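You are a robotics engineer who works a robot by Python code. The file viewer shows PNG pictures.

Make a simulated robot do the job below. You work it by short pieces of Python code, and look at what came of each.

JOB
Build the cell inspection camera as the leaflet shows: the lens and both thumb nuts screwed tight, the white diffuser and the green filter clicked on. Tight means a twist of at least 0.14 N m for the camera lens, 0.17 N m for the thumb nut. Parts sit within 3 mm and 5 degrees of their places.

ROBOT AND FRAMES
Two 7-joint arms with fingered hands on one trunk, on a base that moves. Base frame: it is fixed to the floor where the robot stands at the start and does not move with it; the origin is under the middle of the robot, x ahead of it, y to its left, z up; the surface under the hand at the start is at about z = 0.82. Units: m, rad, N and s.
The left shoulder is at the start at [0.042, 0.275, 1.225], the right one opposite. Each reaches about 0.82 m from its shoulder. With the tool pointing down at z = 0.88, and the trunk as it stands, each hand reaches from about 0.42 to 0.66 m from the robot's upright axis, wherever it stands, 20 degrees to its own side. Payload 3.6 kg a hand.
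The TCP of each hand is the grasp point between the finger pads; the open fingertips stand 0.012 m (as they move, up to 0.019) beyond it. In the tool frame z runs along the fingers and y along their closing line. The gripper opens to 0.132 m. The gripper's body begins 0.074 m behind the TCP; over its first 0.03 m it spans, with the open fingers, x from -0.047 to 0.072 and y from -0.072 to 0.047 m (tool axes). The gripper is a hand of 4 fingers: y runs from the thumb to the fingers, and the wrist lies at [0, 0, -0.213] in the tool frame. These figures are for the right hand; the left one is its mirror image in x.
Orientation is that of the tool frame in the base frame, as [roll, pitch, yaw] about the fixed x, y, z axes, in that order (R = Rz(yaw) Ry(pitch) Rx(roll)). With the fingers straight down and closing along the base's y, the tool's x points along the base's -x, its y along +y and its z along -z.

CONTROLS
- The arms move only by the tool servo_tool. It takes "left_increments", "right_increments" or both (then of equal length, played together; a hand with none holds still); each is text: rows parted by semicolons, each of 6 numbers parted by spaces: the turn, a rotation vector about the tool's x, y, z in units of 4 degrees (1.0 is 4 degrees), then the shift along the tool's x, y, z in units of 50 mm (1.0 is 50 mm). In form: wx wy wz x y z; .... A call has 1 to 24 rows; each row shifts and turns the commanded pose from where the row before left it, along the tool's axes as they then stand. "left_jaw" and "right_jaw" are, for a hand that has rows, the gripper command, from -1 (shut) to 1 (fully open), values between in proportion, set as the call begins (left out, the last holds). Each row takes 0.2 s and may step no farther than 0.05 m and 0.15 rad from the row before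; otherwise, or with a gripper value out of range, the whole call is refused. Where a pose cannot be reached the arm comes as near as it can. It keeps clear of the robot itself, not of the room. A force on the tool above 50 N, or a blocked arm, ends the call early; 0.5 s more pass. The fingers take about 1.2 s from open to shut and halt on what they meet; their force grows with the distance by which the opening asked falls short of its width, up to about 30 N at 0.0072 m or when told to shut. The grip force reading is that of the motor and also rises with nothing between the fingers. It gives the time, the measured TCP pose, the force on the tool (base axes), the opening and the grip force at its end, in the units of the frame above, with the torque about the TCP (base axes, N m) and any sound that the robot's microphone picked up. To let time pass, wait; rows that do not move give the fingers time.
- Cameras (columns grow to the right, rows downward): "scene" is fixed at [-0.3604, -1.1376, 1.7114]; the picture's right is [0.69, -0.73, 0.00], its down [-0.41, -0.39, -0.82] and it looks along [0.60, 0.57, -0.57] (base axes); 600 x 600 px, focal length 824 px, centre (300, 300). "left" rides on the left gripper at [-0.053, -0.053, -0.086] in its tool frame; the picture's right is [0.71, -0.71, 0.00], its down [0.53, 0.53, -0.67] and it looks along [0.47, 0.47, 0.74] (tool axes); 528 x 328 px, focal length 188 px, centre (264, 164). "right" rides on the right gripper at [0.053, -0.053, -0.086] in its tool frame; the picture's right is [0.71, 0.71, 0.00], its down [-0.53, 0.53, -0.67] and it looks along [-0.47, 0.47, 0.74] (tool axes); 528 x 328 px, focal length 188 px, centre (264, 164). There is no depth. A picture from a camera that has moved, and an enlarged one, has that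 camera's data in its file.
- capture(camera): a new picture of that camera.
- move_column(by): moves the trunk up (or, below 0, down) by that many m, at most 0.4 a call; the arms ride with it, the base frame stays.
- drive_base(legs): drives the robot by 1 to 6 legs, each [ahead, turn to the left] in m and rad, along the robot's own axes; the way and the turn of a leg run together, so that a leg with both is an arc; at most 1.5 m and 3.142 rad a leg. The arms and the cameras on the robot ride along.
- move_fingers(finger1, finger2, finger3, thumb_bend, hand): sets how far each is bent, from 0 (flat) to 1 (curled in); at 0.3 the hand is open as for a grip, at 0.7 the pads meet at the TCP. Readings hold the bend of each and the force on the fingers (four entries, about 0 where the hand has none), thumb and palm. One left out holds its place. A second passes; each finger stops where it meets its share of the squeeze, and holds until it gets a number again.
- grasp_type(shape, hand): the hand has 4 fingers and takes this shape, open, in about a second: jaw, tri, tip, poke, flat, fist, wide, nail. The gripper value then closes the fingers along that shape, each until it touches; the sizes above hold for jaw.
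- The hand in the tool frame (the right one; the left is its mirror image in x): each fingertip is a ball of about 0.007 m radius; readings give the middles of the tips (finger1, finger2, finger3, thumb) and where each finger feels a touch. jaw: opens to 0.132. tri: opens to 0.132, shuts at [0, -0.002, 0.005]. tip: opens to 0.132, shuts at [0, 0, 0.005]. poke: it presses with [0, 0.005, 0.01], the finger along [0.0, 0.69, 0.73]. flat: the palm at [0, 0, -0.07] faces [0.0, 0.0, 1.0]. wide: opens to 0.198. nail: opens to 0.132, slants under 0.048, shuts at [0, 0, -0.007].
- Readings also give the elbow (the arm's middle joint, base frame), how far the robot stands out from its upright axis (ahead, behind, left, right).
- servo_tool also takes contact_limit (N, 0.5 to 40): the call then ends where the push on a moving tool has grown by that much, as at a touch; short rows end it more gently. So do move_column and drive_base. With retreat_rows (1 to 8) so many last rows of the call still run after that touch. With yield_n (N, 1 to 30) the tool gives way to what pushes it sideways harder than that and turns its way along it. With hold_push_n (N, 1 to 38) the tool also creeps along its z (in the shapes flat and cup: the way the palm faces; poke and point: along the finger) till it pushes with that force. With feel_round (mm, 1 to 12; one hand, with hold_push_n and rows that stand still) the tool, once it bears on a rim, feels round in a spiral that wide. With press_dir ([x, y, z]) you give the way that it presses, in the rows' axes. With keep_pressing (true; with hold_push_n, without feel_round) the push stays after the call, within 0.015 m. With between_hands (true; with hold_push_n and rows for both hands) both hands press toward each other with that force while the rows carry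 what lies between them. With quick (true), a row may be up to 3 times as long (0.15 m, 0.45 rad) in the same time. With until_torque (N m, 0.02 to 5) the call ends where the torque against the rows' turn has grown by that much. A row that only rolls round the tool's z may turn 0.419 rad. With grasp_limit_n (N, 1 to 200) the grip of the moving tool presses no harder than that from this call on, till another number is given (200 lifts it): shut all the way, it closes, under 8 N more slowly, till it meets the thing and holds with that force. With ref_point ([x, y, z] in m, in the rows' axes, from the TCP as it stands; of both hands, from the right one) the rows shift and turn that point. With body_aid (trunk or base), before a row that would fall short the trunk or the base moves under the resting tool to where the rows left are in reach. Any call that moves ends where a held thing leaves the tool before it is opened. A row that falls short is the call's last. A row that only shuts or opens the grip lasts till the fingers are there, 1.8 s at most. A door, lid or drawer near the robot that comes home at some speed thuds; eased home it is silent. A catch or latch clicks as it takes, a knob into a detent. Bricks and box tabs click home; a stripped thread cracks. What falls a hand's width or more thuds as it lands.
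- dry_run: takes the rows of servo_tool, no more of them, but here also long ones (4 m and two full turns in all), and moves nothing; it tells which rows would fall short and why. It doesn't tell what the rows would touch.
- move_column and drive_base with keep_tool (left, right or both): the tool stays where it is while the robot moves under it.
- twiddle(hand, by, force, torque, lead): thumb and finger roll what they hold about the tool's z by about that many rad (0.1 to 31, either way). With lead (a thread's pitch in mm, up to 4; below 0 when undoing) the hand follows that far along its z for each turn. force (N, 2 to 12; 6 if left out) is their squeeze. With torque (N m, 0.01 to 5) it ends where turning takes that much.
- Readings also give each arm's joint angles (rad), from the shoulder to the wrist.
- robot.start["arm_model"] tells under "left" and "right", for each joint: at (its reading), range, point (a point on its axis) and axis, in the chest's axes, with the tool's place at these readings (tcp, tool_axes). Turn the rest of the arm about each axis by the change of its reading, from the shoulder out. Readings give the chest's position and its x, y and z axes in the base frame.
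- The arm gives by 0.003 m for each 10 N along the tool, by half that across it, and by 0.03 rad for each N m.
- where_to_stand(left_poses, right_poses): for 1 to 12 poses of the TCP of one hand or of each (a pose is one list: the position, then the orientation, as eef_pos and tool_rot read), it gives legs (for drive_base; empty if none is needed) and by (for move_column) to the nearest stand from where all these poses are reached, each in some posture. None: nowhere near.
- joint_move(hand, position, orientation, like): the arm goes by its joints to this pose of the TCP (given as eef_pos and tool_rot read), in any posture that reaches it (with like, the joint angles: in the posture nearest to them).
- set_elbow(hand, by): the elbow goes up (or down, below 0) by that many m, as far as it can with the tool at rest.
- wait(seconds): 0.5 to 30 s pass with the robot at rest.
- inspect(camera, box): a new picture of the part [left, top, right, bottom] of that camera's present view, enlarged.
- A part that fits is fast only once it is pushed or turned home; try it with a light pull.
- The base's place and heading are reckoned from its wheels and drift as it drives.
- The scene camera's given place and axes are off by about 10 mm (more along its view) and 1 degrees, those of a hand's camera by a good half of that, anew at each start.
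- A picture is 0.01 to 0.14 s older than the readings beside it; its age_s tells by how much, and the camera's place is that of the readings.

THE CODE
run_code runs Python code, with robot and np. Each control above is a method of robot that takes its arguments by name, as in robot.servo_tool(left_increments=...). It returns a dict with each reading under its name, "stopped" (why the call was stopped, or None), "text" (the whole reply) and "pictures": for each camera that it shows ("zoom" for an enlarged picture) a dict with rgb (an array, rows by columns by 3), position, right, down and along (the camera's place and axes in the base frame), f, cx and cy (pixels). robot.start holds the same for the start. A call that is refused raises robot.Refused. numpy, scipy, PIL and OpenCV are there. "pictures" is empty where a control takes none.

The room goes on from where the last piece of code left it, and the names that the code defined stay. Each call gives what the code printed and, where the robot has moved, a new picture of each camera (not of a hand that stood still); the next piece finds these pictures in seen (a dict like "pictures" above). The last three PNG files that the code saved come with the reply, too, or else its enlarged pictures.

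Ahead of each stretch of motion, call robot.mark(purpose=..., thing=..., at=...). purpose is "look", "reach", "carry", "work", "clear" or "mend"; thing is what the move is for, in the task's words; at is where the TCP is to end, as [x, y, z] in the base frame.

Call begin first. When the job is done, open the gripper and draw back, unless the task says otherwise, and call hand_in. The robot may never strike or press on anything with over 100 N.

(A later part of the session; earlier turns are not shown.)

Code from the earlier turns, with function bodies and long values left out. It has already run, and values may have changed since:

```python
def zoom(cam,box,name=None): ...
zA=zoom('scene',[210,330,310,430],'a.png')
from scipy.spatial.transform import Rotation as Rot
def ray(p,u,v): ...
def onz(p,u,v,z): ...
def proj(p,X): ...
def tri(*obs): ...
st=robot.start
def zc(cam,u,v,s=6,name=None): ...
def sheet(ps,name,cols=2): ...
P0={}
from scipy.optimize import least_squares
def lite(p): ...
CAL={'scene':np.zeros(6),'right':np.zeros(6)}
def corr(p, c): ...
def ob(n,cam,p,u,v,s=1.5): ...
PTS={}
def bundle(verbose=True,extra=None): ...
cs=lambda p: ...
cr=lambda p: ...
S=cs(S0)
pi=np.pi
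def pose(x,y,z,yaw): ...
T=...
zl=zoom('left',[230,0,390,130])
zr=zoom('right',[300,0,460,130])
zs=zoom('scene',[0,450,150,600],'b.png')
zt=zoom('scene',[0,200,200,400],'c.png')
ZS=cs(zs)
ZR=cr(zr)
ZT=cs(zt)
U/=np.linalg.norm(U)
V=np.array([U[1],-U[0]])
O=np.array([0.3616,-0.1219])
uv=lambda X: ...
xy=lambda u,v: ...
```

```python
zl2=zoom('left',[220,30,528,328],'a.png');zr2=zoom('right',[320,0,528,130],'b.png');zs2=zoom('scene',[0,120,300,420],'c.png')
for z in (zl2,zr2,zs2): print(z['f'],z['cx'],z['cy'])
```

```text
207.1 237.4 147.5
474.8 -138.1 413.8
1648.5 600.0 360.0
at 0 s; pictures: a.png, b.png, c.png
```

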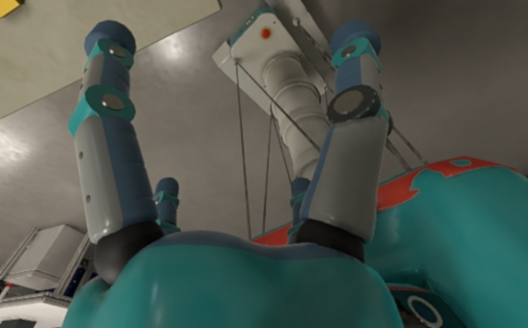

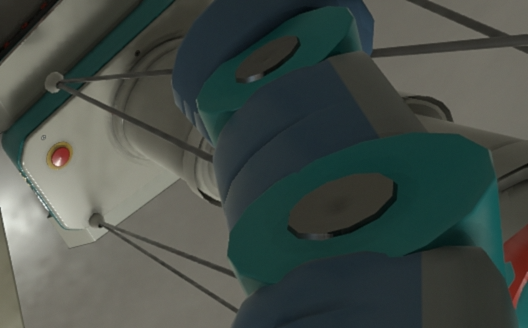

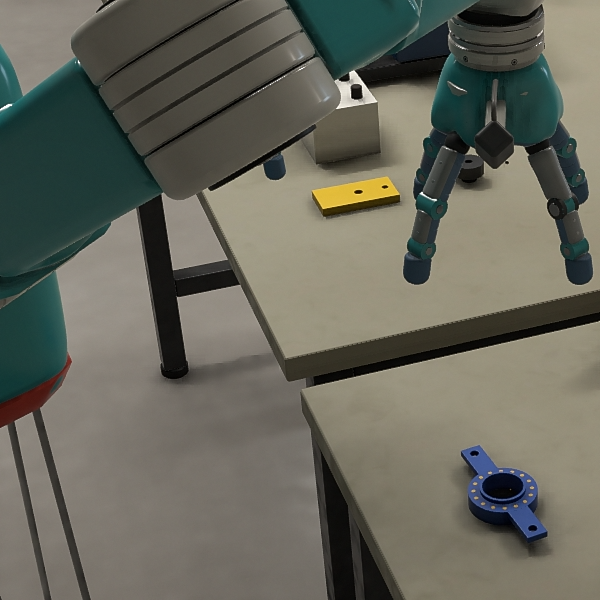

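```python
def plane(p,a,b):
    o,d1=ray(p,*a);_,d2=ray(p,*b);n=np.cross(d1,d2);return o,n/np.linalg.norm(n)
def lineat(p1,p2,z):
    A=np.array([p1[1],p2[1],[0,0,1]]);b=[p1[1]@p1[0],p2[1]@p2[0],z];return np.linalg.solve(A,b)
ZS2=cs(zs2)
sA=plane(S,(44,514),(6,332));sB=plane(S,(44,514),(0,420));sC=plane(S,(92,598),(19,326));sD=plane(S,(92,598),(0,463))
lA=plane(zl2,(237,62),(320,150));lB=plane(zl2,(237,62),(249,238));lC=plane(zl2,(299,22),(412,170));
for n,a,b in [('A-lA',sA,lA),('A-lB',sA,lB),('B-lA',sB,lA),('B-lB',sB,lB),('C',sC,lC)]:
    print(n,[lineat(a,b,z) for z in (0.24,0.8,0.9)])
print(tri((ZS2,71,358),(zl2,462,162)))
for z in (0.85,0.9,0.95,1.0):
    print(z,[onz(zl2,u,v,z)[:2] for u,v in [(250,241),(291,223),(380,183),(425,166),(462,156),(528,177)]])
AM=robot.start['arm_model']
def fk(h,q,full=False):
    m=AM[h];Rm=np.eye(3);t=np.zeros(3);pts=[]
    for i in range(7):
        a=np.array(m['axis'][i]);p=np.array(m['point'][i]);pts.append(Rm@p+t)
        Ri=Rot.from_rotvec(a/np.linalg.norm(a)*(q[i]-m['at'][i])).as_matrix()
        t=t+Rm@(p-Ri@p);Rm=Rm@Ri
    P=Rm@np.array(m['tcp'])+t;Rt=Rm@np.array(m['tool_axes']).T
    return (P,Rt,np.array(pts)) if full else (P,Rt)
print(fk('left',AM['left']['at'],True))
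print(fk('left',np.zeros(7),True))
```

```text
A-lA [array([0.1805, 0.1143, 0.24  ]), array([ 0.1294, -0.0232,  0.8   ]), array([ 0.1203, -0.0478,  0.9   ])]
A-lB [array([0.179 , 0.1109, 0.24  ]), array([0.1807, 0.0902, 0.8   ]), array([0.181 , 0.0864, 0.9   ])]
B-lA [array([0.1798, 0.1143, 0.24  ]), array([ 0.067 , -0.0219,  0.8   ]), array([ 0.0469, -0.0462,  0.9   ])]
B-lB [array([0.1789, 0.111 , 0.24  ]), array([0.1131, 0.1492, 0.8   ]), array([0.1014, 0.156 , 0.9   ])]
C [array([ 0.1206, -0.1585,  0.24  ]), array([ 0.108 , -0.1384,  0.8   ]), array([ 0.1057, -0.1348,  0.9   ])]
(array([ 0.1237, -0.1697,  0.9972]), [0.0014, 0.0014])
0.85 [array([-0.1062,  0.3358]), array([-0.1034,  0.1726]), array([-0.0956, -0.0785]), array([-0.1038, -0.1671]), array([-0.1231, -0.2278]), array([-0.3062, -0.3185])]
0.9 [array([-0.0209,  0.26  ]), array([-0.0185,  0.1243]), array([-0.012 , -0.0846]), array([-0.0189, -0.1583]), array([-0.0349, -0.2088]), array([-0.1872, -0.2843])]
0.95 [array([0.0645, 0.1843]), array([0.0663, 0.0759]), array([ 0.0715, -0.0908]), array([ 0.0661, -0.1496]), array([ 0.0533, -0.1899]), array([-0.0683, -0.2502])]
1.0 [array([0.1498, 0.1085]), array([0.1512, 0.0276]), array([ 0.1551, -0.0969]), array([ 0.151 , -0.1409]), array([ 0.1415, -0.171 ]), array([ 0.0507, -0.216 ])]
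(array([ 0.3464, -0.0613, -0.1296]), array([[-0.9999,  0.0003,  0.0162],
       [ 0.0003,  1.    , -0.0002],
       [-0.0162, -0.0002, -0.9999]]), array([[ 0.0192,  0.2147,  0.0015],
       [ 0.038 ,  0.2746,  0.0275],
       [ 0.1255,  0.268 ,  0.0601],
       [ 0.3295,  0.224 ,  0.1307],
       [ 0.3523,  0.1304,  0.1222],
       [ 0.3429, -0.0613,  0.0832],
       [ 0.3438, -0.0613,  0.0282]]))
(array([ 0.0198,  0.2825, -0.8114]), array([[ 0.0001,  1.    ,  0.0006],
       [ 1.    , -0.0001, -0.    ],
       [-0.    ,  0.0006, -1.    ]]), array([[ 0.0192,  0.2147,  0.0015],
       [ 0.0192,  0.2827,  0.0015],
       [ 0.0193,  0.2827, -0.0922],
       [ 0.0486,  0.2826, -0.3105],
       [ 0.0195,  0.2826, -0.4027],
       [ 0.0196,  0.2826, -0.5986],
       [ 0.0196,  0.2826, -0.6536]]))
at 0 s; pictures: none, as the robot has not moved
```

```python
# leaflet corners
def onv(p,u,v,vv):
    o,d=ray(p,u,v);t=(vv-uv(o)[1])/(d[:2]@V);return o+t*d
l1=onz(S,350,341,.82);print('leaf bl',uv(l1),'br',uv(onz(S,487,511,.82)))
X=onv(S,440,191,uv(l1)[1]);print('leaf tl',X,uv(X))
RNG=np.array(AM['left']['range'])
def Rdown(yaw): return Rot.from_euler('xyz',[pi,0,yaw]).as_matrix()
def ik(Pc,Rc,q0,w=0.02,h='left'):
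    def f(q):
        P,Rt=fk(h,q)
        return np.concatenate([(P-Pc)*10,Rot.from_matrix(Rt@Rc.T).as_rotvec()*2,w*(q-q0)])
    s=least_squares(f,np.clip(q0,RNG[:,0]+.03,RNG[:,1]-.03),bounds=(RNG[:,0]+.02,RNG[:,1]-.02))
    return s.x,np.linalg.norm(s.fun[:3])/10,np.linalg.norm(s.fun[3:6])/2
A0=np.arctan2(U[1],U[0])
def tochest(X,Rt,stand):
    u,v,hd,col=stand;c=xy(u,v);th=A0+hd;Rb=Rot.from_euler('z',th).as_matrix()
    Rc=Rb@np.array(st['chest axes']).T
    pc=np.array([*c,0])+Rb@np.array([0.007,0,1.1987+col])
    return Rc.T@(np.array(X)-pc),Rc.T@Rt
q0=np.array([0.5,0.9,-0.5,1.7,-1.0,1.3,0.0])
for stand in [(-0.23,0.21,np.radians(-73),0.0),(-0.23,0.21,np.radians(-73),0.13)]:
    print(stand,xy(*stand[:2]),np.degrees(A0+stand[2]))
    for k,v in T.items():
        Pc,Rc=tochest(v,Rdown(np.radians(110)),stand)
        q,e,er=ik(Pc,Rc,q0,0.005);print(k,Pc,q.round(2),round(e,4),round(er,3),fk('left',q,True)[2][3])
```

```text
leaf bl [0.3044 0.2093] br [0.3081 0.629 ]
leaf tl [ 0.6964 -0.4936  1.0888] [0.4544 0.2093]
(-0.23, 0.21, np.float64(-1.2740903539558606), 0.0) [ 0.0674 -0.224 ] -96.25809717385891
lens [ 0.018   0.544  -0.3385] [-0.61  2.25 -1.08  2.32 -1.   -0.25 -1.58] 0.0 0.0 [0.0714 0.5473 0.1582]
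ring [ 0.1122  0.3224 -0.367 ] [-0.53  0.42 -0.02  2.49 -2.63  1.99 -0.85] 0.0373 0.136 [-0.1228  0.3995 -0.2547]
filter [ 0.2431  0.2296 -0.365 ] [ 0.46  0.93 -1.    2.42 -2.29  1.69  0.26] 0.0 0.0 [ 0.1603  0.5075 -0.1694]
diff [ 0.3178  0.3565 -0.3679] [ 0.38  1.24 -0.79  2.15 -2.05  1.4  -0.2 ] 0.0 0.0 [ 0.121   0.5639 -0.0969]
nut1 [ 0.0498  0.6993 -0.3681] [ 0.23  2.01 -1.7   1.67 -0.27  0.34 -2.42] 0.0 0.0 [0.0171 0.578  0.106 ]
nut2 [ 0.0881  0.8363 -0.3675] [-0.43  1.45 -0.18  0.74 -1.15  1.11 -2.19] 0.0 0.0 [-0.0178  0.5912 -0.0396]
mount [ 0.5148  0.2606 -0.2608] [ 1.08  0.85 -0.98  1.5  -1.82  1.62 -0.31] 0.0 0.0 [ 0.2916  0.4487 -0.0572]
mountH [ 0.5134  0.2606 -0.1708] [ 1.21  0.89 -0.91  1.53 -1.71  1.77 -0.28] 0.0 0.0 [ 0.2988  0.4502 -0.0146]
p1 [ 0.4618  0.2759 -0.2616] [ 0.96  0.96 -0.9   1.76 -1.82  1.65 -0.2 ] 0.0 0.0 [ 0.2596  0.4855 -0.0668]
p2 [ 0.5679  0.2443 -0.26  ] [ 1.21  0.7  -1.05  1.18 -1.8   1.57 -0.44] 0.0 0.0 [ 0.3209  0.4006 -0.044 ]
p2H [ 0.5669  0.2443 -0.2   ] [ 1.29  0.74 -1.01  1.21 -1.75  1.67 -0.43] 0.0 0.0 [ 0.3239  0.4041 -0.0153]
(-0.23, 0.21, np.float64(-1.2740903539558606), 0.13) [ 0.0674 -0.224 ] -96.25809717385891
lens [ 0.0201  0.544  -0.4685] [-1.07  1.38 -0.16  1.99 -2.26  0.53 -0.75] 0.0 0.0 [-0.1166  0.5695  0.    ]
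ring [ 0.1142  0.3224 -0.497 ] [-0.23  1.09 -0.93  2.28 -2.78  1.22 -0.03] 0.0 0.0 [-0.0222  0.5478 -0.1607]
filter [ 0.2451  0.2296 -0.495 ] [ 0.32  0.81 -1.13  2.05 -2.55  1.41  0.09] 0.0 0.0 [ 0.1256  0.4858 -0.2139]
diff [ 0.3198  0.3565 -0.4978] [ 0.33  1.03 -0.98  1.82 -2.26  1.18 -0.29] 0.0 0.0 [ 0.1228  0.5319 -0.1603]
nut1 [ 0.0518  0.6993 -0.498 ] [-0.69  1.33 -0.27  1.31 -1.42  0.63 -1.73] 0.0 0.0 [-0.0793  0.5762 -0.0564]
nut2 [ 0.0901  0.8363 -0.4975] [ 0.12  1.17 -1.41  0.19 -0.31  0.93 -2.54] 0.0129 0.059 [ 0.0541  0.558  -0.1443]
mount [ 0.5168  0.2606 -0.3908] [ 0.95  0.72 -1.1   1.3  -1.94  1.37 -0.39] 0.0 0.0 [ 0.2844  0.4255 -0.1136]
mountH [ 0.5154  0.2606 -0.3008] [ 1.04  0.81 -1.01  1.46 -1.86  1.54 -0.33] 0.0 0.0 [ 0.2888  0.4444 -0.0752]
p1 [ 0.4638  0.2759 -0.3916] [ 0.82  0.84 -1.04  1.57 -2.    1.41 -0.28] 0.0 0.0 [ 0.2498  0.4665 -0.1231]
p2 [ 0.5699  0.2443 -0.3899] [ 1.08  0.55 -1.16  0.92 -1.86  1.32 -0.55] 0.0 0.0 [ 0.3158  0.3674 -0.1012]
p2H [ 0.569   0.2443 -0.33  ] [ 1.13  0.63 -1.11  1.08 -1.84  1.44 -0.49] 0.0 0.0 [ 0.3178  0.388  -0.0756]
at 0 s; pictures: none, as the robot has not moved
```

```python
def simdrive(legs,p0=(-0.0033,0.001,0.001)):
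    x,y,th=p0;mins=[9,9,9]
    LEG=[np.array([0.3836,-0.1841]),np.array([0.4269,-0.068])]
    rods=np.array([[0.181,0.09],[0.113,0.149],[0.129,-0.023],[0.108,-0.138],[-0.1,0.17],[-0.18,0.1]])
    for a,t in legs:
        for i in range(100):
            th+=t/200;x+=a/100*np.cos(th);y+=a/100*np.sin(th);th+=t/200
            Rb=np.array([[np.cos(th),-np.sin(th)],[np.sin(th),np.cos(th)]])
            for k,Lg in enumerate(LEG):
                q=Rb.T@(Lg-[x,y]);d=np.linalg.norm([max(q[0]-0.245,-0.25-q[0],0),max(abs(q[1])-0.235,0)])-0.03
                mins[k]=min(mins[k],d)
            mins[2]=min(mins[2],min(-uv(Rb@r+[x,y])[0] for r in rods))
    return np.round([x,y,np.degrees(th)],3),uv([x,y]),np.round(mins,3)
for legs in ([[0,-0.862],[0.243,-0.813]],[[0,-1.27],[0.236,0],[0,-0.41]],[[0,-1.0],[0.25,-0.62]],[[0,-1.05],[0.255,-0.55]],[[0,-1.1],[0.26,-0.45]],[[0,-1.1],[0.25,-0.5]]):
    print(legs,simdrive(legs))
```

```text
[[0, -0.862], [0.243, -0.813]] (array([  0.067,  -0.225, -95.913]), array([-0.2298,  0.2105]), array([-0.004,  0.051,  0.054]))
[[0, -1.27], [0.236, 0], [0, -0.41]] (array([  0.067,  -0.224, -96.2  ]), array([-0.2304,  0.2105]), array([0.046, 0.066, 0.043]))
[[0, -1.0], [0.25, -0.62]] (array([  0.06 ,  -0.237, -92.762]), array([-0.2314,  0.2244]), array([0.013, 0.066, 0.052]))
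[[0, -1.05], [0.255, -0.55]] (array([  0.058,  -0.243, -91.616]), array([-0.2308,  0.2312]), array([0.02 , 0.066, 0.051]))
[[0, -1.1], [0.26, -0.45]] (array([  0.06 ,  -0.249, -88.751]), array([-0.2272,  0.236 ]), array([0.026, 0.066, 0.045]))
[[0, -1.1], [0.25, -0.5]] (array([  0.051,  -0.24 , -91.616]), array([-0.2385,  0.2314]), array([0.029, 0.066, 0.058]))
at 0 s; pictures: none, as the robot has not moved
```

```python
robot.mark(purpose="reach",thing="camera lens",at=[0.606,-0.303,0.865])
r=robot.drive_base(legs=[[0,-1.27],[0.236,0],[0,-0.41]])
print(r['text'])
last=r
```

```text
t: 6.8
left_eef_pos: [0.024, -0.5763, 1.061]
left_tool_rot: [3.14, -0.001, 1.465]
left_force: [-0.2, -0.1, -0.2]
left_ft_torque: [-0.01, -0.01, -0.03]
left_opening: 0.1321
left_grip_force: 0.1
left_shape: jaw
left_bend: [0.3, 0.3, 0.3, 0.3]
left_finger forces: [0.1, 0.0, 0.0, 0.0, 0.0, 0.1]
left_fingertips: [[-0.073, -0.0001, 0.0054], [0.0, 0.0727, 0.0052], [0.0726, 0.0, 0.0047], [0.0002, -0.073, 0.0056]]
left_joint angles: [1.932, 0.33, -1.461, 1.609, -1.234, 1.372, 0.051]
left_elbow: [0.3099, -0.5924, 1.3248]
right_eef_pos: [-0.3504, -0.4981, 1.1469]
right_tool_rot: [3.141, -0.003, 1.464]
right_force: [0.4, 0.2, 0.1]
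right_ft_torque: [-0.03, 0.02, -0.03]
right_opening: 0.1323
right_grip_force: 0.1
right_shape: jaw
right_bend: [0.3, 0.3, 0.3, 0.3]
right_finger forces: [0.0, 0.1, 0.0, 0.0, 0.1, 0.1]
right_fingertips: [[0.0722, -0.0005, 0.0051], [0.0001, 0.072, 0.0049], [-0.072, -0.0003, 0.005], [0.0002, -0.0732, 0.0048]]
right_joint angles: [0.236, 2.178, -0.07, 2.047, -0.956, 1.447, 1.99]
right_elbow: [-0.4137, -0.2157, 1.3794]
trunk travel left (down, up): [-0.475, 0.201]
robot x, y, heading: [0.1246, -0.2375, -1.675]
stands out: [0.43, 0.261, 0.344, 0.616]
chest position: [0.1239, -0.2401, 1.1978]
chest axes: [[-0.1067, -0.9942, -0.0155], [0.9943, -0.1068, 0.0002], [-0.0019, -0.0154, 0.9999]]
at 7 s; pictures: scene, right, left
```

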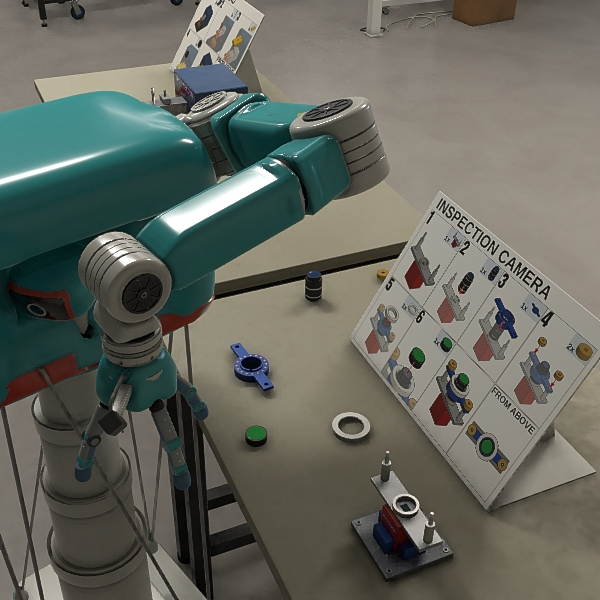

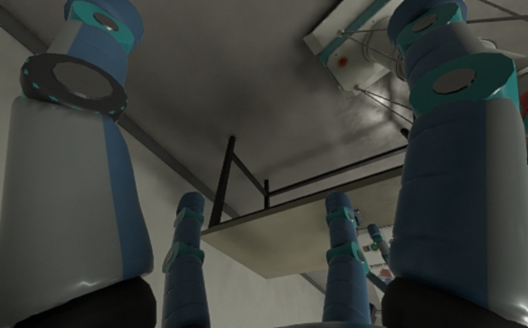

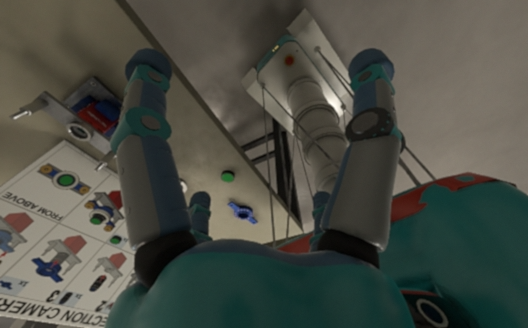

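```python
print(r['stopped'])
P1={}
P1['ring']=zc('left',238,197,4)
P1['fix']=zc('left',70,120,3)
P1['edge']=zc('left',280,190,3)
P1['base']=zc('left',270,100,2)
sheet([P1[k] for k in ['ring','fix','edge','base']],'a.png')
P1['s_hand']=zc('scene',145,440,4,'b.png')
P1['s_base']=zoom('scene',[0,300,300,600],'c.png')
for k,z in P1.items(): print(k,z['f'],z['cx'],z['cy'],z['rgb'].shape,z['position'])
for k in ('hn','hf','tc1'): print(k,proj(P1['ring'],PTS[k]),proj(P1['edge'],PTS[k]))
Rl=Rot.from_euler('xyz',r['left_tool_rot']).as_matrix()
for t in r['left_fingertips']:
    X=np.array(r['left_eef_pos'])+Rl@np.array(t); print(X,proj(cs(P1['s_hand']),X))
```

```text
None
ring 752.8 368.0 32.0 (328, 528, 3) [-0.0342 -0.6244  1.1468]
fix 561.2 787.2 295.2 (328, 528, 3) [-0.0342 -0.6244  1.1468]
edge 561.2 216.3 86.5 (328, 528, 3) [-0.0342 -0.6244  1.1468]
base 376.4 252.0 292.0 (328, 528, 3) [-0.0342 -0.6244  1.1468]
s_hand 3297.0 920.0 -260.0 (600, 600, 3) [-0.3604 -1.1376  1.7114]
s_base 1648.5 600.0 0.0 (600, 600, 3) [-0.3604 -1.1376  1.7114]
hn [236.3787 197.3745] [118.1785 209.784 ]
hf [328.5563 268.8068] [186.8954 263.0356]
tc1 [531.479  311.6575] [338.1709 294.98  ]
[ 0.0162 -0.6489  1.0555] [472.9523 444.1004]
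[ 0.0963 -0.584   1.0559] [536.1707 180.5412]
[ 0.0317 -0.5041  1.0564] [189.5971 157.962 ]
[-0.0486 -0.5684  1.0553] [ 92.3346 418.9466]
at 7 s; pictures: a.png, b.png, c.png
```

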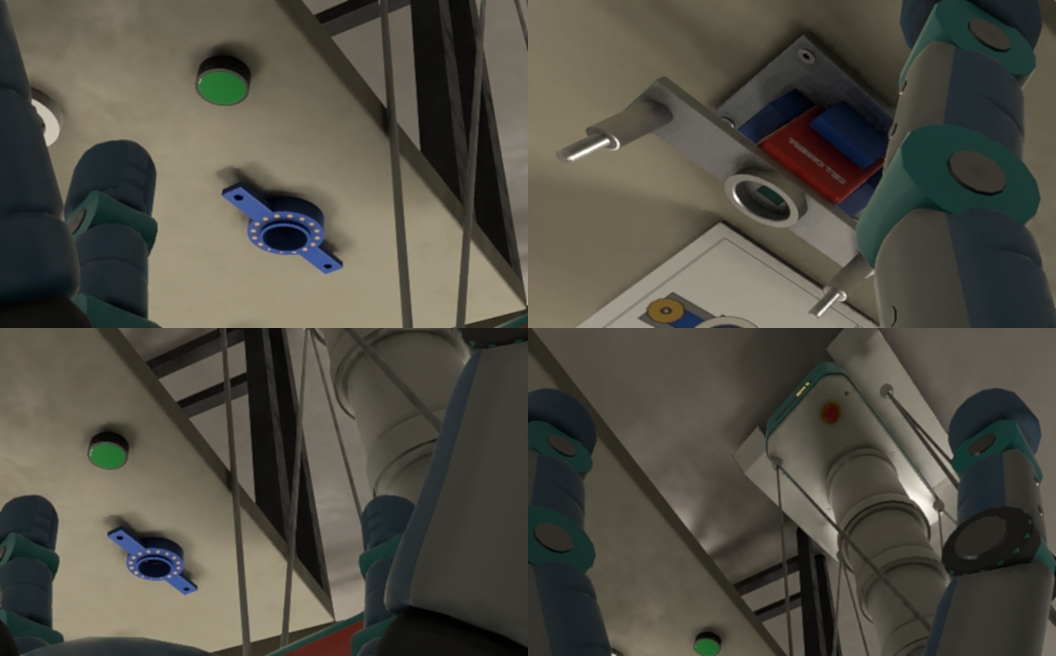

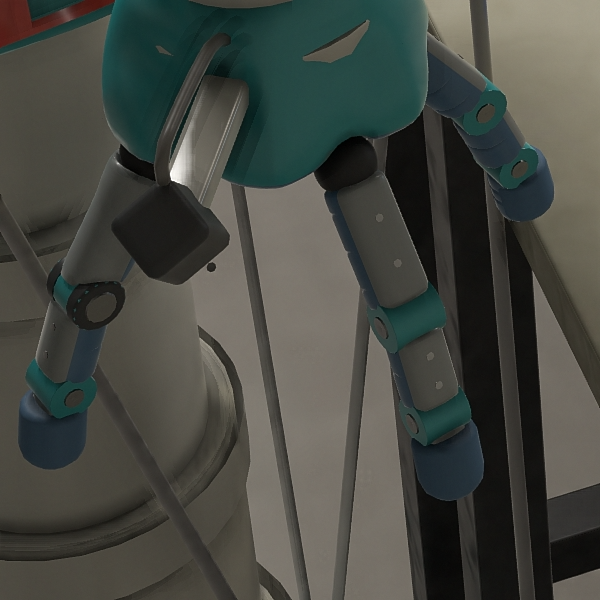

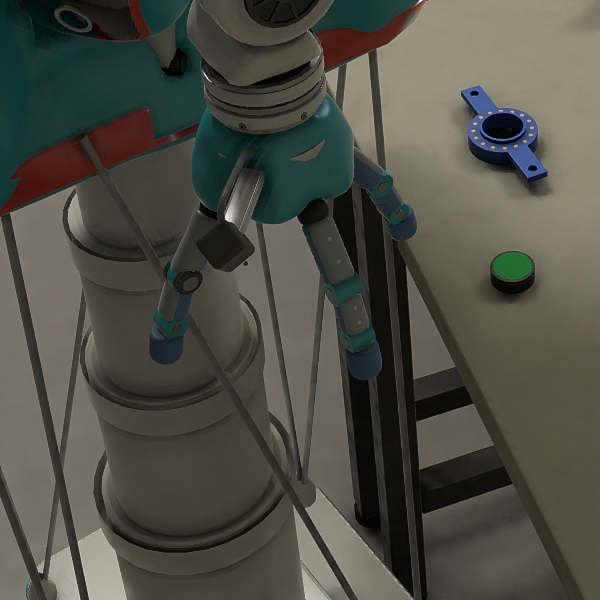

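```python
def cur(rr=None):
    rr=rr or last
    return np.array(rr['left_eef_pos'],float),Rot.from_euler('xyz',rr['left_tool_rot']).as_matrix()
def chest(X,Rt,dcol=0,rr=None):
    rr=rr or last
    Rc=np.array(rr['chest axes']).T;pc=np.array(rr['chest position'])+[0,0,dcol]
    return Rc.T@(np.array(X)-pc),Rc.T@Rt
P,Rt=cur();Pc,Rc=chest(P,Rt);print(Pc,fk('left',last['left_joint angles'])[0])
TT=dict(T);TT.update(lensH=(0.606,-0.303,0.96),corr=(*xy(0.27,0.22),0.98),ringH=(0.3755,-0.372,0.89),wp1=(0.40,-0.58,1.0))
for dc in (0.1,0.14,0.19):
    print('col',dc)
    for k,v in TT.items():
        Pc,Rc=chest(v,Rdown(np.radians(200)),dc)
        q,e,er=ik(Pc,Rc,np.array([0.3,1.0,-0.9,1.8,-2.0,1.2,1.0]),0.005);print('  ',k,Pc.round(2),q.round(2),round(e,4),round(er,3))
```

```text
[ 0.347  -0.0635 -0.1314] [ 0.3468 -0.0628 -0.1298]
col 0.1
   lens [ 0.02  0.49 -0.44] [-1.13  1.53 -0.23  2.24 -2.64  0.57  1.33] 0.0 0.0
   ring [ 0.11  0.26 -0.47] [-0.08  0.99 -1.11  2.41 -2.84  1.44  1.71] 0.0 0.0
   filter [ 0.24  0.17 -0.46] [ 0.29  0.62 -1.05  2.1  -2.61  1.65  1.68] 0.0 0.0
   diff [ 0.32  0.3  -0.47] [ 0.34  0.92 -0.91  1.95 -2.33  1.39  1.4 ] 0.0 0.0
   nut1 [ 0.05  0.64 -0.47] [-0.66  1.67 -0.67  1.67 -1.38  0.25  0.18] 0.0 0.0
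   nut2 [ 0.09  0.78 -0.47] [-0.45  1.24 -0.1   0.92 -1.45  0.97 -0.43] 0.0 0.0
   mount [ 0.51  0.2  -0.36] [ 0.94  0.58 -0.93  1.34 -2.07  1.55  1.26] 0.0 0.0
   mountH [ 0.51  0.2  -0.27] [ 1.05  0.66 -0.88  1.47 -1.95  1.71  1.33] 0.0 0.0
   p1 [ 0.46  0.22 -0.36] [ 0.82  0.7  -0.92  1.62 -2.09  1.6   1.38] 0.0 0.0
   p2 [ 0.57  0.19 -0.36] [ 1.07  0.43 -0.95  0.97 -2.06  1.49  1.1 ] 0.0 0.0
   p2H [ 0.57  0.19 -0.3 ] [ 1.13  0.5  -0.92  1.09 -2.    1.61  1.16] 0.0 0.0
   lensH [ 0.02  0.49 -0.34] [ 0.98  2.35 -2.42  2.49 -2.51  0.44  1.15] 0.0 0.0
   corr [ 0.15  0.42 -0.32] [-1.13  1.79  0.38  2.49 -2.    0.92  1.34] 0.0079 0.038
   ringH [ 0.11  0.26 -0.41] [-0.45  0.59 -0.52  2.49 -2.84  1.81  1.13] 0.021 0.064
   wp1 [ 0.31  0.31 -0.29] [ 0.54  1.21 -0.72  2.32 -1.91  1.61  1.55] 0.0 0.0
col 0.14
   lens [ 0.02  0.49 -0.48] [-0.94  1.41 -0.39  2.13 -2.62  0.6   1.22] 0.0 0.0
   ring [ 0.11  0.26 -0.51] [ 0.25  1.01 -1.5   2.26 -2.84  1.26  1.97] 0.0007 0.01
   filter [ 0.24  0.17 -0.5 ] [ 0.25  0.59 -1.07  1.97 -2.66  1.54  1.63] 0.0 0.0
   diff [ 0.32  0.3  -0.51] [ 0.31  0.86 -0.94  1.82 -2.39  1.3   1.35] 0.0 0.0
   nut1 [ 0.05  0.64 -0.51] [-0.59  1.5  -0.65  1.55 -1.53  0.34  0.21] 0.0 0.0
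   nut2 [ 0.09  0.78 -0.51] [-0.29  1.15 -0.21  0.72 -1.44  0.94 -0.54] 0.0 0.0
   mount [ 0.51  0.2  -0.4 ] [ 0.9   0.53 -0.96  1.25 -2.12  1.47  1.22] 0.0 0.0
   mountH [ 0.51  0.2  -0.31] [ 0.99  0.63 -0.9   1.43 -2.01  1.64  1.3 ] 0.0 0.0
   p1 [ 0.46  0.22 -0.4 ] [ 0.78  0.65 -0.94  1.54 -2.15  1.52  1.34] 0.0 0.0
   p2 [ 0.57  0.19 -0.4 ] [ 1.04  0.37 -0.97  0.84 -2.08  1.4   1.04] 0.0 0.0
   p2H [ 0.57  0.19 -0.34] [ 1.09  0.46 -0.94  1.02 -2.04  1.53  1.12] 0.0 0.0
   lensH [ 0.02  0.49 -0.38] [ 1.02  2.12 -2.55  2.4  -2.84  0.41  1.57] 0.0031 0.019
   corr [ 0.15  0.42 -0.36] [-0.69  1.34  0.    2.49 -2.19  1.29  1.18] 0.0004 0.002
   ringH [ 0.11  0.26 -0.45] [-0.18  0.96 -0.97  2.47 -2.84  1.53  1.62] 0.0 0.0
   wp1 [ 0.31  0.31 -0.33] [ 0.47  1.15 -0.77  2.26 -2.03  1.57  1.52] 0.0 0.0
col 0.19
   lens [ 0.02  0.49 -0.53] [-0.74  1.3  -0.58  1.97 -2.65  0.58  1.19] 0.0 0.0
   ring [ 0.11  0.26 -0.56] [ 0.3   0.94 -1.6   2.07 -2.84  1.13  2.  ] 0.0016 0.023
   filter [ 0.24  0.17 -0.55] [ 0.22  0.54 -1.09  1.79 -2.71  1.4   1.57] 0.0 0.0
   diff [ 0.32  0.3  -0.56] [ 0.3   0.78 -0.98  1.64 -2.43  1.19  1.3 ] 0.0 0.0
   nut1 [ 0.05  0.64 -0.56] [-0.52  1.3  -0.61  1.37 -1.61  0.44  0.12] 0.0 0.0
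   nut2 [ 0.09  0.78 -0.56] [ 0.06  1.02 -0.8   0.19 -0.92  0.89 -0.89] 0.0027 0.012
   mount [ 0.52  0.2  -0.45] [ 0.86  0.46 -0.99  1.1  -2.16  1.36  1.15] 0.0 0.0
   mountH [ 0.51  0.2  -0.36] [ 0.94  0.58 -0.93  1.34 -2.07  1.55  1.26] 0.0 0.0
   p1 [ 0.46  0.22 -0.45] [ 0.73  0.59 -0.98  1.41 -2.21  1.42  1.28] 0.0 0.0
   p2 [ 0.57  0.19 -0.45] [ 1.03  0.25 -0.98  0.59 -2.09  1.26  0.93] 0.0 0.0
   p2H [ 0.57  0.19 -0.39] [ 1.05  0.39 -0.96  0.88 -2.08  1.42  1.06] 0.0 0.0
   lensH [ 0.02  0.49 -0.43] [-1.13  1.66 -0.29  2.27 -2.77  0.51  1.55] 0.0 0.0
   corr [ 0.15  0.42 -0.41] [-0.15  1.62 -0.82  2.4  -2.38  0.93  1.5 ] 0.0 0.0
   ringH [ 0.11  0.26 -0.5 ] [ 0.23  1.03 -1.48  2.3  -2.84  1.29  1.96] 0.0005 0.006
   wp1 [ 0.31  0.31 -0.38] [ 0.4   1.08 -0.82  2.16 -2.16  1.5   1.46] 0.0 0.0
at 7 s; pictures: none, as the robot has not moved
```

```python
from scipy.interpolate import CubicSpline
def yaw_of(Rt): return np.arctan2(Rt[1,0],Rt[0,0])
def rows_from(poses,P=None,Rt=None):
    if P is None: P,Rt=cur()
    out=[]
    for Pn,Rn in poses:
        w=Rot.from_matrix(Rt.T@Rn).as_rotvec()/np.radians(4);d=Rt.T@(np.array(Pn)-P)/0.05
        out.append(' '.join('%.5f'%x for x in (*w,*d)));P,Rt=np.array(Pn),Rn
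    return '; '.join(out)
def path(wps,vmax=0.042,wmax=0.135,n=None,P=None,Rt=None,ease=0.5,Rend=None):
    # wps: (x,y,z,yaw change total in absolute unwrapped rad); smooth spline from the present pose
    if P is None: P,Rt=cur()
    y0=yaw_of(Rt);y0+=2*pi*np.round((YAW[0]-y0)/(2*pi))
    tilt0=Rot.from_matrix(Rdown(y0).T@Rt).as_rotvec()
    K=np.array([[*P,y0]]+[list(w) for w in wps],float)
    seg=np.maximum(np.linalg.norm(np.diff(K[:,:3],axis=0),axis=1)/vmax,np.abs(np.diff(K[:,3]))/wmax)
    s=np.r_[0,np.cumsum(np.maximum(seg,1e-3))]
    sp=CubicSpline(s,K,bc_type='natural')
    for m in range(n or 1,200):
        t=np.arange(1,m+1)/m;t=t-ease*0.5*np.sin(2*pi*t)/(2*pi)
        Q=sp(t*s[-1]);D=np.diff(np.vstack([K[0],Q]),axis=0)
        if np.linalg.norm(D[:,:3],axis=1).max()<=min(vmax*1.15,0.049) and np.abs(D[:,3]).max()<=min(wmax*1.08,0.147): break
    te=np.zeros(3) if Rend is None else np.array(Rend)
    return [(q[:3],Rdown(q[3])@Rot.from_rotvec(tilt0*(1-tt)+te*tt).as_matrix()) for q,tt in zip(Q,t)]
YAW=[np.radians(84)]
def show(r,keys=('left_eef_pos','left_tool_rot','left_force','left_ft_torque','left_opening','left_grip_force','left_finger forces','left_fingertips','left_joint angles','left_elbow','chest position')):
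    print('t',r['t'],'stopped',r['stopped'])
    for k in keys: print(' ',k,r[k])
    for l in r['text'].split('\n'):
        if not any(l.startswith(k) for k in ('left_','right_','t:','trunk','robot x','stands','chest')): print(' >',l)
def go(poses,**kw):
    global last
    last=robot.servo_tool(left_increments=rows_from(poses),**kw)
    y=YAW[0]
    for _,Rn in poses: y+=(yaw_of(Rn)-y+pi)%(2*pi)-pi
    YAW[0]=y
    show(last);print('  err',cur()[0]-poses[-1][0],'rows',len(poses))
    return last
def dry(poses,**kw):
    r=robot.dry_run(left_increments=rows_from(poses,**kw));print(len(poses),'rows:',r['text'])
last=robot.move_column(by=0.19,keep_tool='left');show(last)
rad=np.radians
pa=path([(0.22,-0.61,1.05,rad(112)),(0.39,-0.57,1.02,rad(140))]);dry(pa)
pb=path([(0.22,-0.61,1.05,rad(112)),(0.39,-0.57,1.02,rad(140)),(0.53,-0.44,0.98,rad(180)),(0.606,-0.303,0.95,rad(215))]);dry(pb)
```

```text
t 10.2 stopped None
  left_eef_pos [0.0233, -0.5778, 1.0594]
  left_tool_rot [-3.142, -0.002, 1.463]
  left_force [0.2, -0.5, 0.1]
  left_ft_torque [-0.01, -0.02, 0.01]
  left_opening 0.1321
  left_grip_force 0.0
  left_finger forces [0.0, 0.1, 0.0, 0.1, 0.0, 0.0]
  left_fingertips [[-0.073, -0.0001, 0.0054], [0.0, 0.0727, 0.0052], [0.0726, 0.0, 0.0047], [0.0002, -0.073, 0.0056]]
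  left_joint angles [1.644, 0.138, -1.733, 1.503, -1.511, 1.105, 0.089]
  left_elbow [0.285, -0.5981, 1.4016]
  chest position [0.1251, -0.2366, 1.3867]
10 rows: every row is in reach
left fingertips at the last pose, as now bent (base frame): [[0.447, -0.615, 1.018], [0.437, -0.512, 1.018], [0.335, -0.521, 1.018], [0.344, -0.624, 1.018]]
22 rows: every row is in reach
left fingertips at the last pose, as now bent (base frame): [[0.666, -0.259, 0.947], [0.565, -0.241, 0.947], [0.547, -0.343, 0.947], [0.648, -0.361, 0.947]]
at 10 s; pictures: scene, right
```

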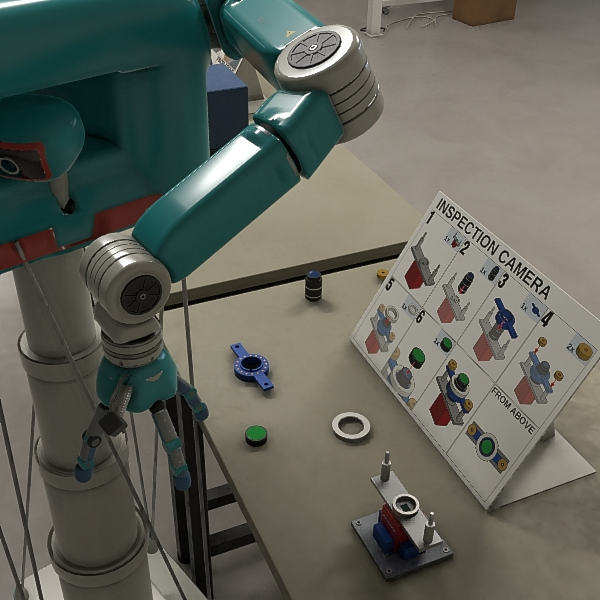

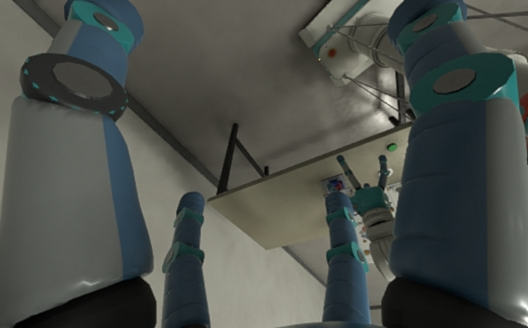

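```python
V1={}
V1['ring']=zc('left',240,205,6);V1['filt']=zc('left',228,175,6);V1['p2']=zc('left',44,108,6);V1['mount']=zc('left',85,130,6);V1['p1']=zc('left',100,160,6);V1['bolt']=zc('left',95,90,6)
V1['tips']=robot.capture(camera='left')['pictures']['left'];V1['read']={k:last[k] for k in last if k.startswith('left')}
V1['shand']=zc('scene',145,440,4)
sheet([V1[k] for k in ['ring','filt','p2','mount','p1','bolt']],'a.png')
robot.mark(purpose="reach",thing="camera lens",at=[0.606,-0.303,0.865])
go(pa)
V2={'read':{k:last[k] for k in last if k.startswith('left')}}
```

```text
t 12.7 stopped None
  left_eef_pos [0.3914, -0.5689, 1.0218]
  left_tool_rot [-3.141, 0.003, 2.442]
  left_force [0.7, 0.4, -1.2]
  left_ft_torque [-0.01, 0.03, 0.02]
  left_opening 0.1321
  left_grip_force 0.0
  left_finger forces [0.1, 0.0, 0.0, 0.0, 0.1, 0.0]
  left_fingertips [[-0.073, -0.0001, 0.0054], [0.0, 0.0727, 0.0052], [0.0726, 0.0, 0.0047], [0.0002, -0.073, 0.0056]]
  left_joint angles [1.429, 1.199, -2.066, 2.25, -2.016, 0.876, 0.862]
  left_elbow [0.6005, -0.5381, 1.4295]
  chest position [0.1246, -0.2375, 1.3855]
 > left joints allow a turn about the tool's z of: [4.189, -2.269]
  err [0.0014 0.0011 0.0018] rows 10
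at 13 s; pictures: scene, left, a.png
```

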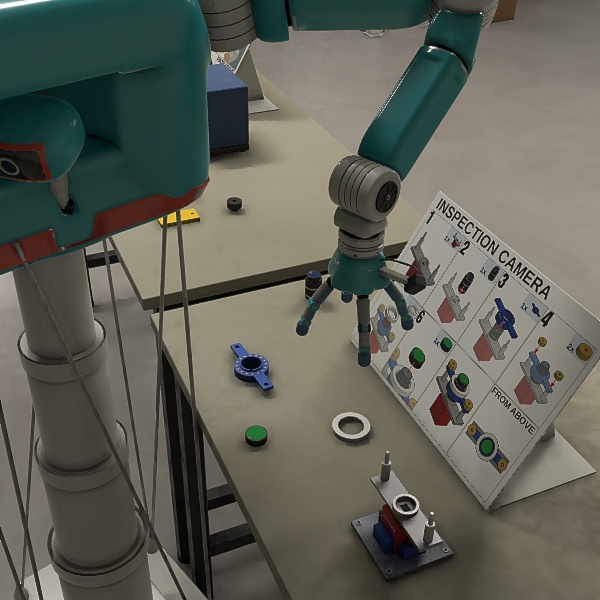

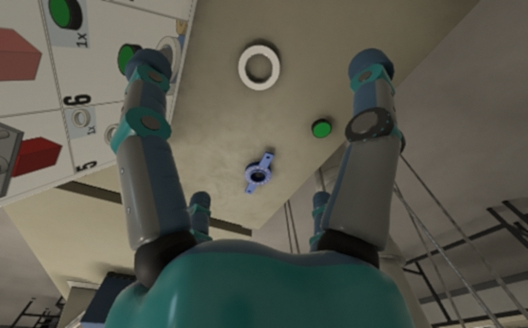

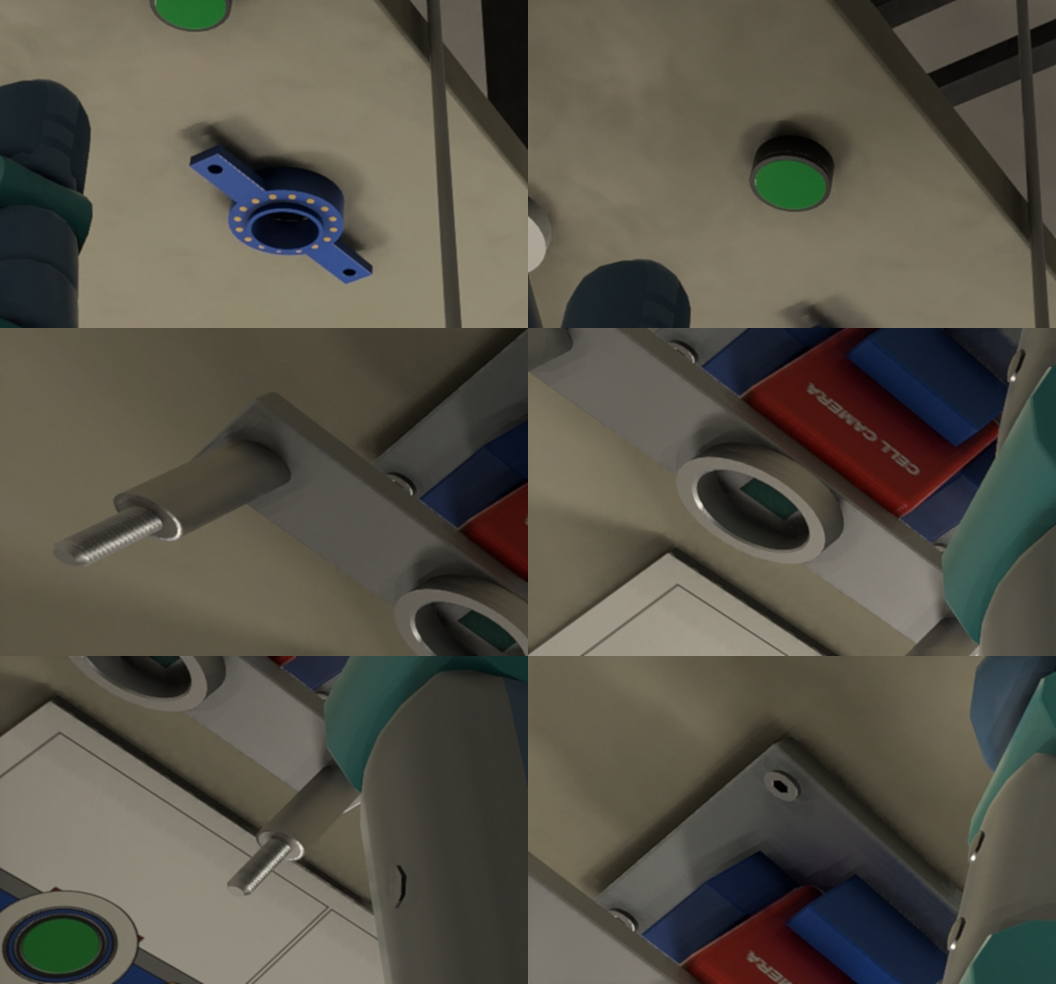

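```python
V2['ring']=zc('left',258,174,6);V2['filt']=zc('left',315,128,6);V2['diff']=zc('left',259,67,6);V2['tc']=zc('left',245,215,6)
V2['t1']=zc('left',149,70,5);V2['t2']=zc('left',371,70,5)
sheet([V2[k] for k in ['ring','filt','diff','tc','t1','t2']],'a.png')
V2['shand']=zc('scene',355,310,5)
sfd=zc('scene',256,435,6);sdd=zc('scene',351,427,6);sbolt=zc('scene',400,545,6)
sheet([V2['shand'],sfd,sdd,sbolt],'b.png')
```

```text
at 13 s; pictures: a.png, b.png
```

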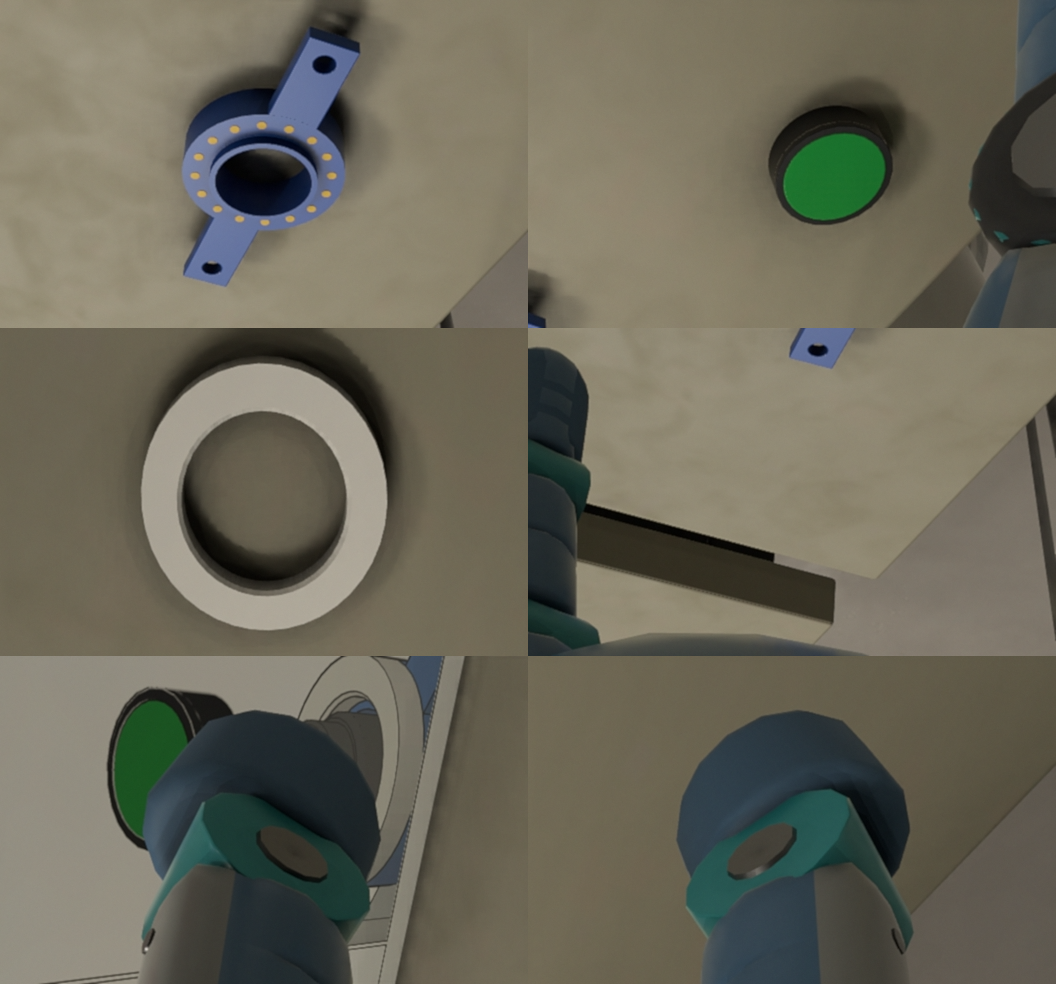

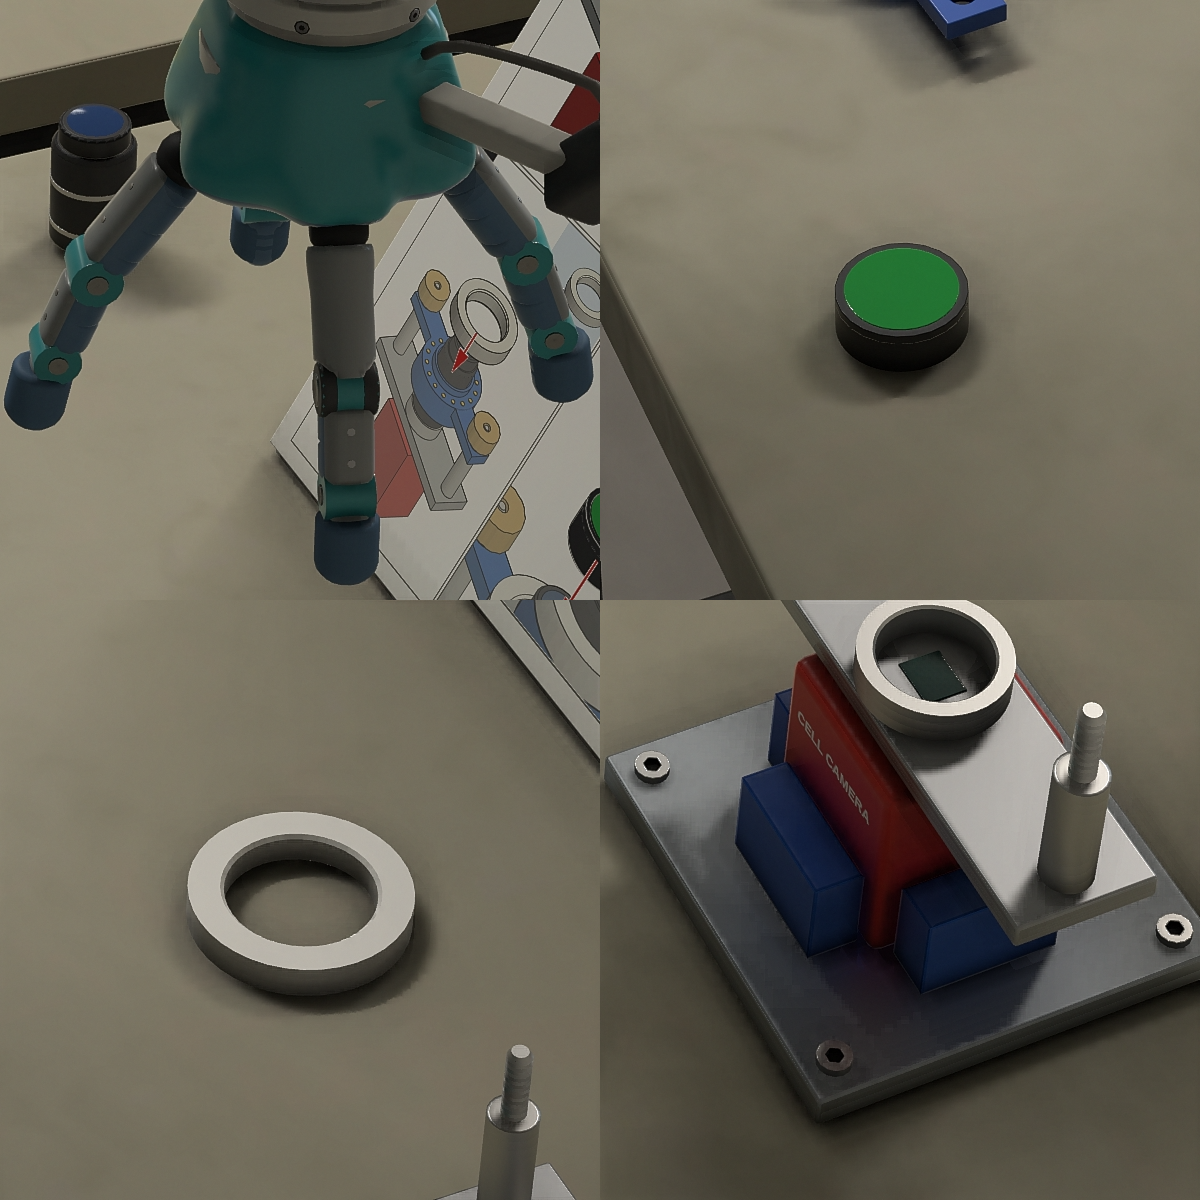

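```python
OLD=dict(PTS);CAL['left']=np.zeros(6);CAL['scene0']=CAL['scene'].copy()
OB=[];HOB=[];COB=[];PT={};CR={}
def o2(n,cam,view,p,u,v,s=1.0): OB.append((n,cam,view,lite(p),u,v,s))
def hob(read,i,p,u,v,s=3): 
    P,Rt=cur(read);HOB.append((P,Rt,np.array(read['left_fingertips'][i]),i,lite(p),u,v,s))
for n,p,u,v,s in [('hn',zA,339,324,.7),('hf',zA,163.3,100,.7),('lens',P0['s_lens'],114,146,1),('nut1',P0['s_lens'],528,135,1),('tc1',P0['s_tab'],157,390,4),('tc2',P0['s_tab'],108,297,4),
    ('filt',sfd,301.7,288.5,1),('diff',sdd,301.5,289.5,1.5),('boltA',sbolt,234.5,455.5,1),('boltB',sbolt,52.5,165,1),('boltC',sbolt,574,328,1),
    ('mount',P0['s_fix'],305,353,1.5),('p1',P0['s_fix'],196.5,44,1),('p2',P0['s_fix'],462,411,1)]: o2(n,'scene','S',p,u,v,s)
for n,p,u,v,s in [('hn',V1['ring'],215.5,169.5,.7),('hf',V1['ring'],349,272,.7),('filt',V1['filt'],263,185,1),('mount',V1['mount'],223.5,182,2),('p2',V1['p2'],66,225,3),('p1',V1['p1'],238,233,2),('boltA',V1['bolt'],252.5,130.5,1)]: o2(n,'left','V1',p,u,v,s)
for n,p,u,v,s in [('hn',V2['ring'],324,64.5,.7),('hf',V2['ring'],212,267.5,.7),('filt',V2['filt'],307,177,1.2),('diff',V2['diff'],263.5,173,2.5),('tc1',V2['tc'],347,250,3),('tc2',V2['tc'],305,296,3)]: o2(n,'left','V2',p,u,v,s)
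for i,(u,v) in {2:(37,402),3:(347,555),0:(562,375),1:(260,237)}.items():
    Pp,Rp=cur(V2['read']);X=Pp+Rp@np.array(V2['read']['left_fingertips'][i]);print(i,proj(cs(V2['shand']),X))
```

```text
2 [ 42.3593 384.3309]
3 [341.0483 531.8816]
0 [545.5106 355.9608]
1 [252.62   226.0968]
at 13 s; pictures: none, as the robot has not moved
```

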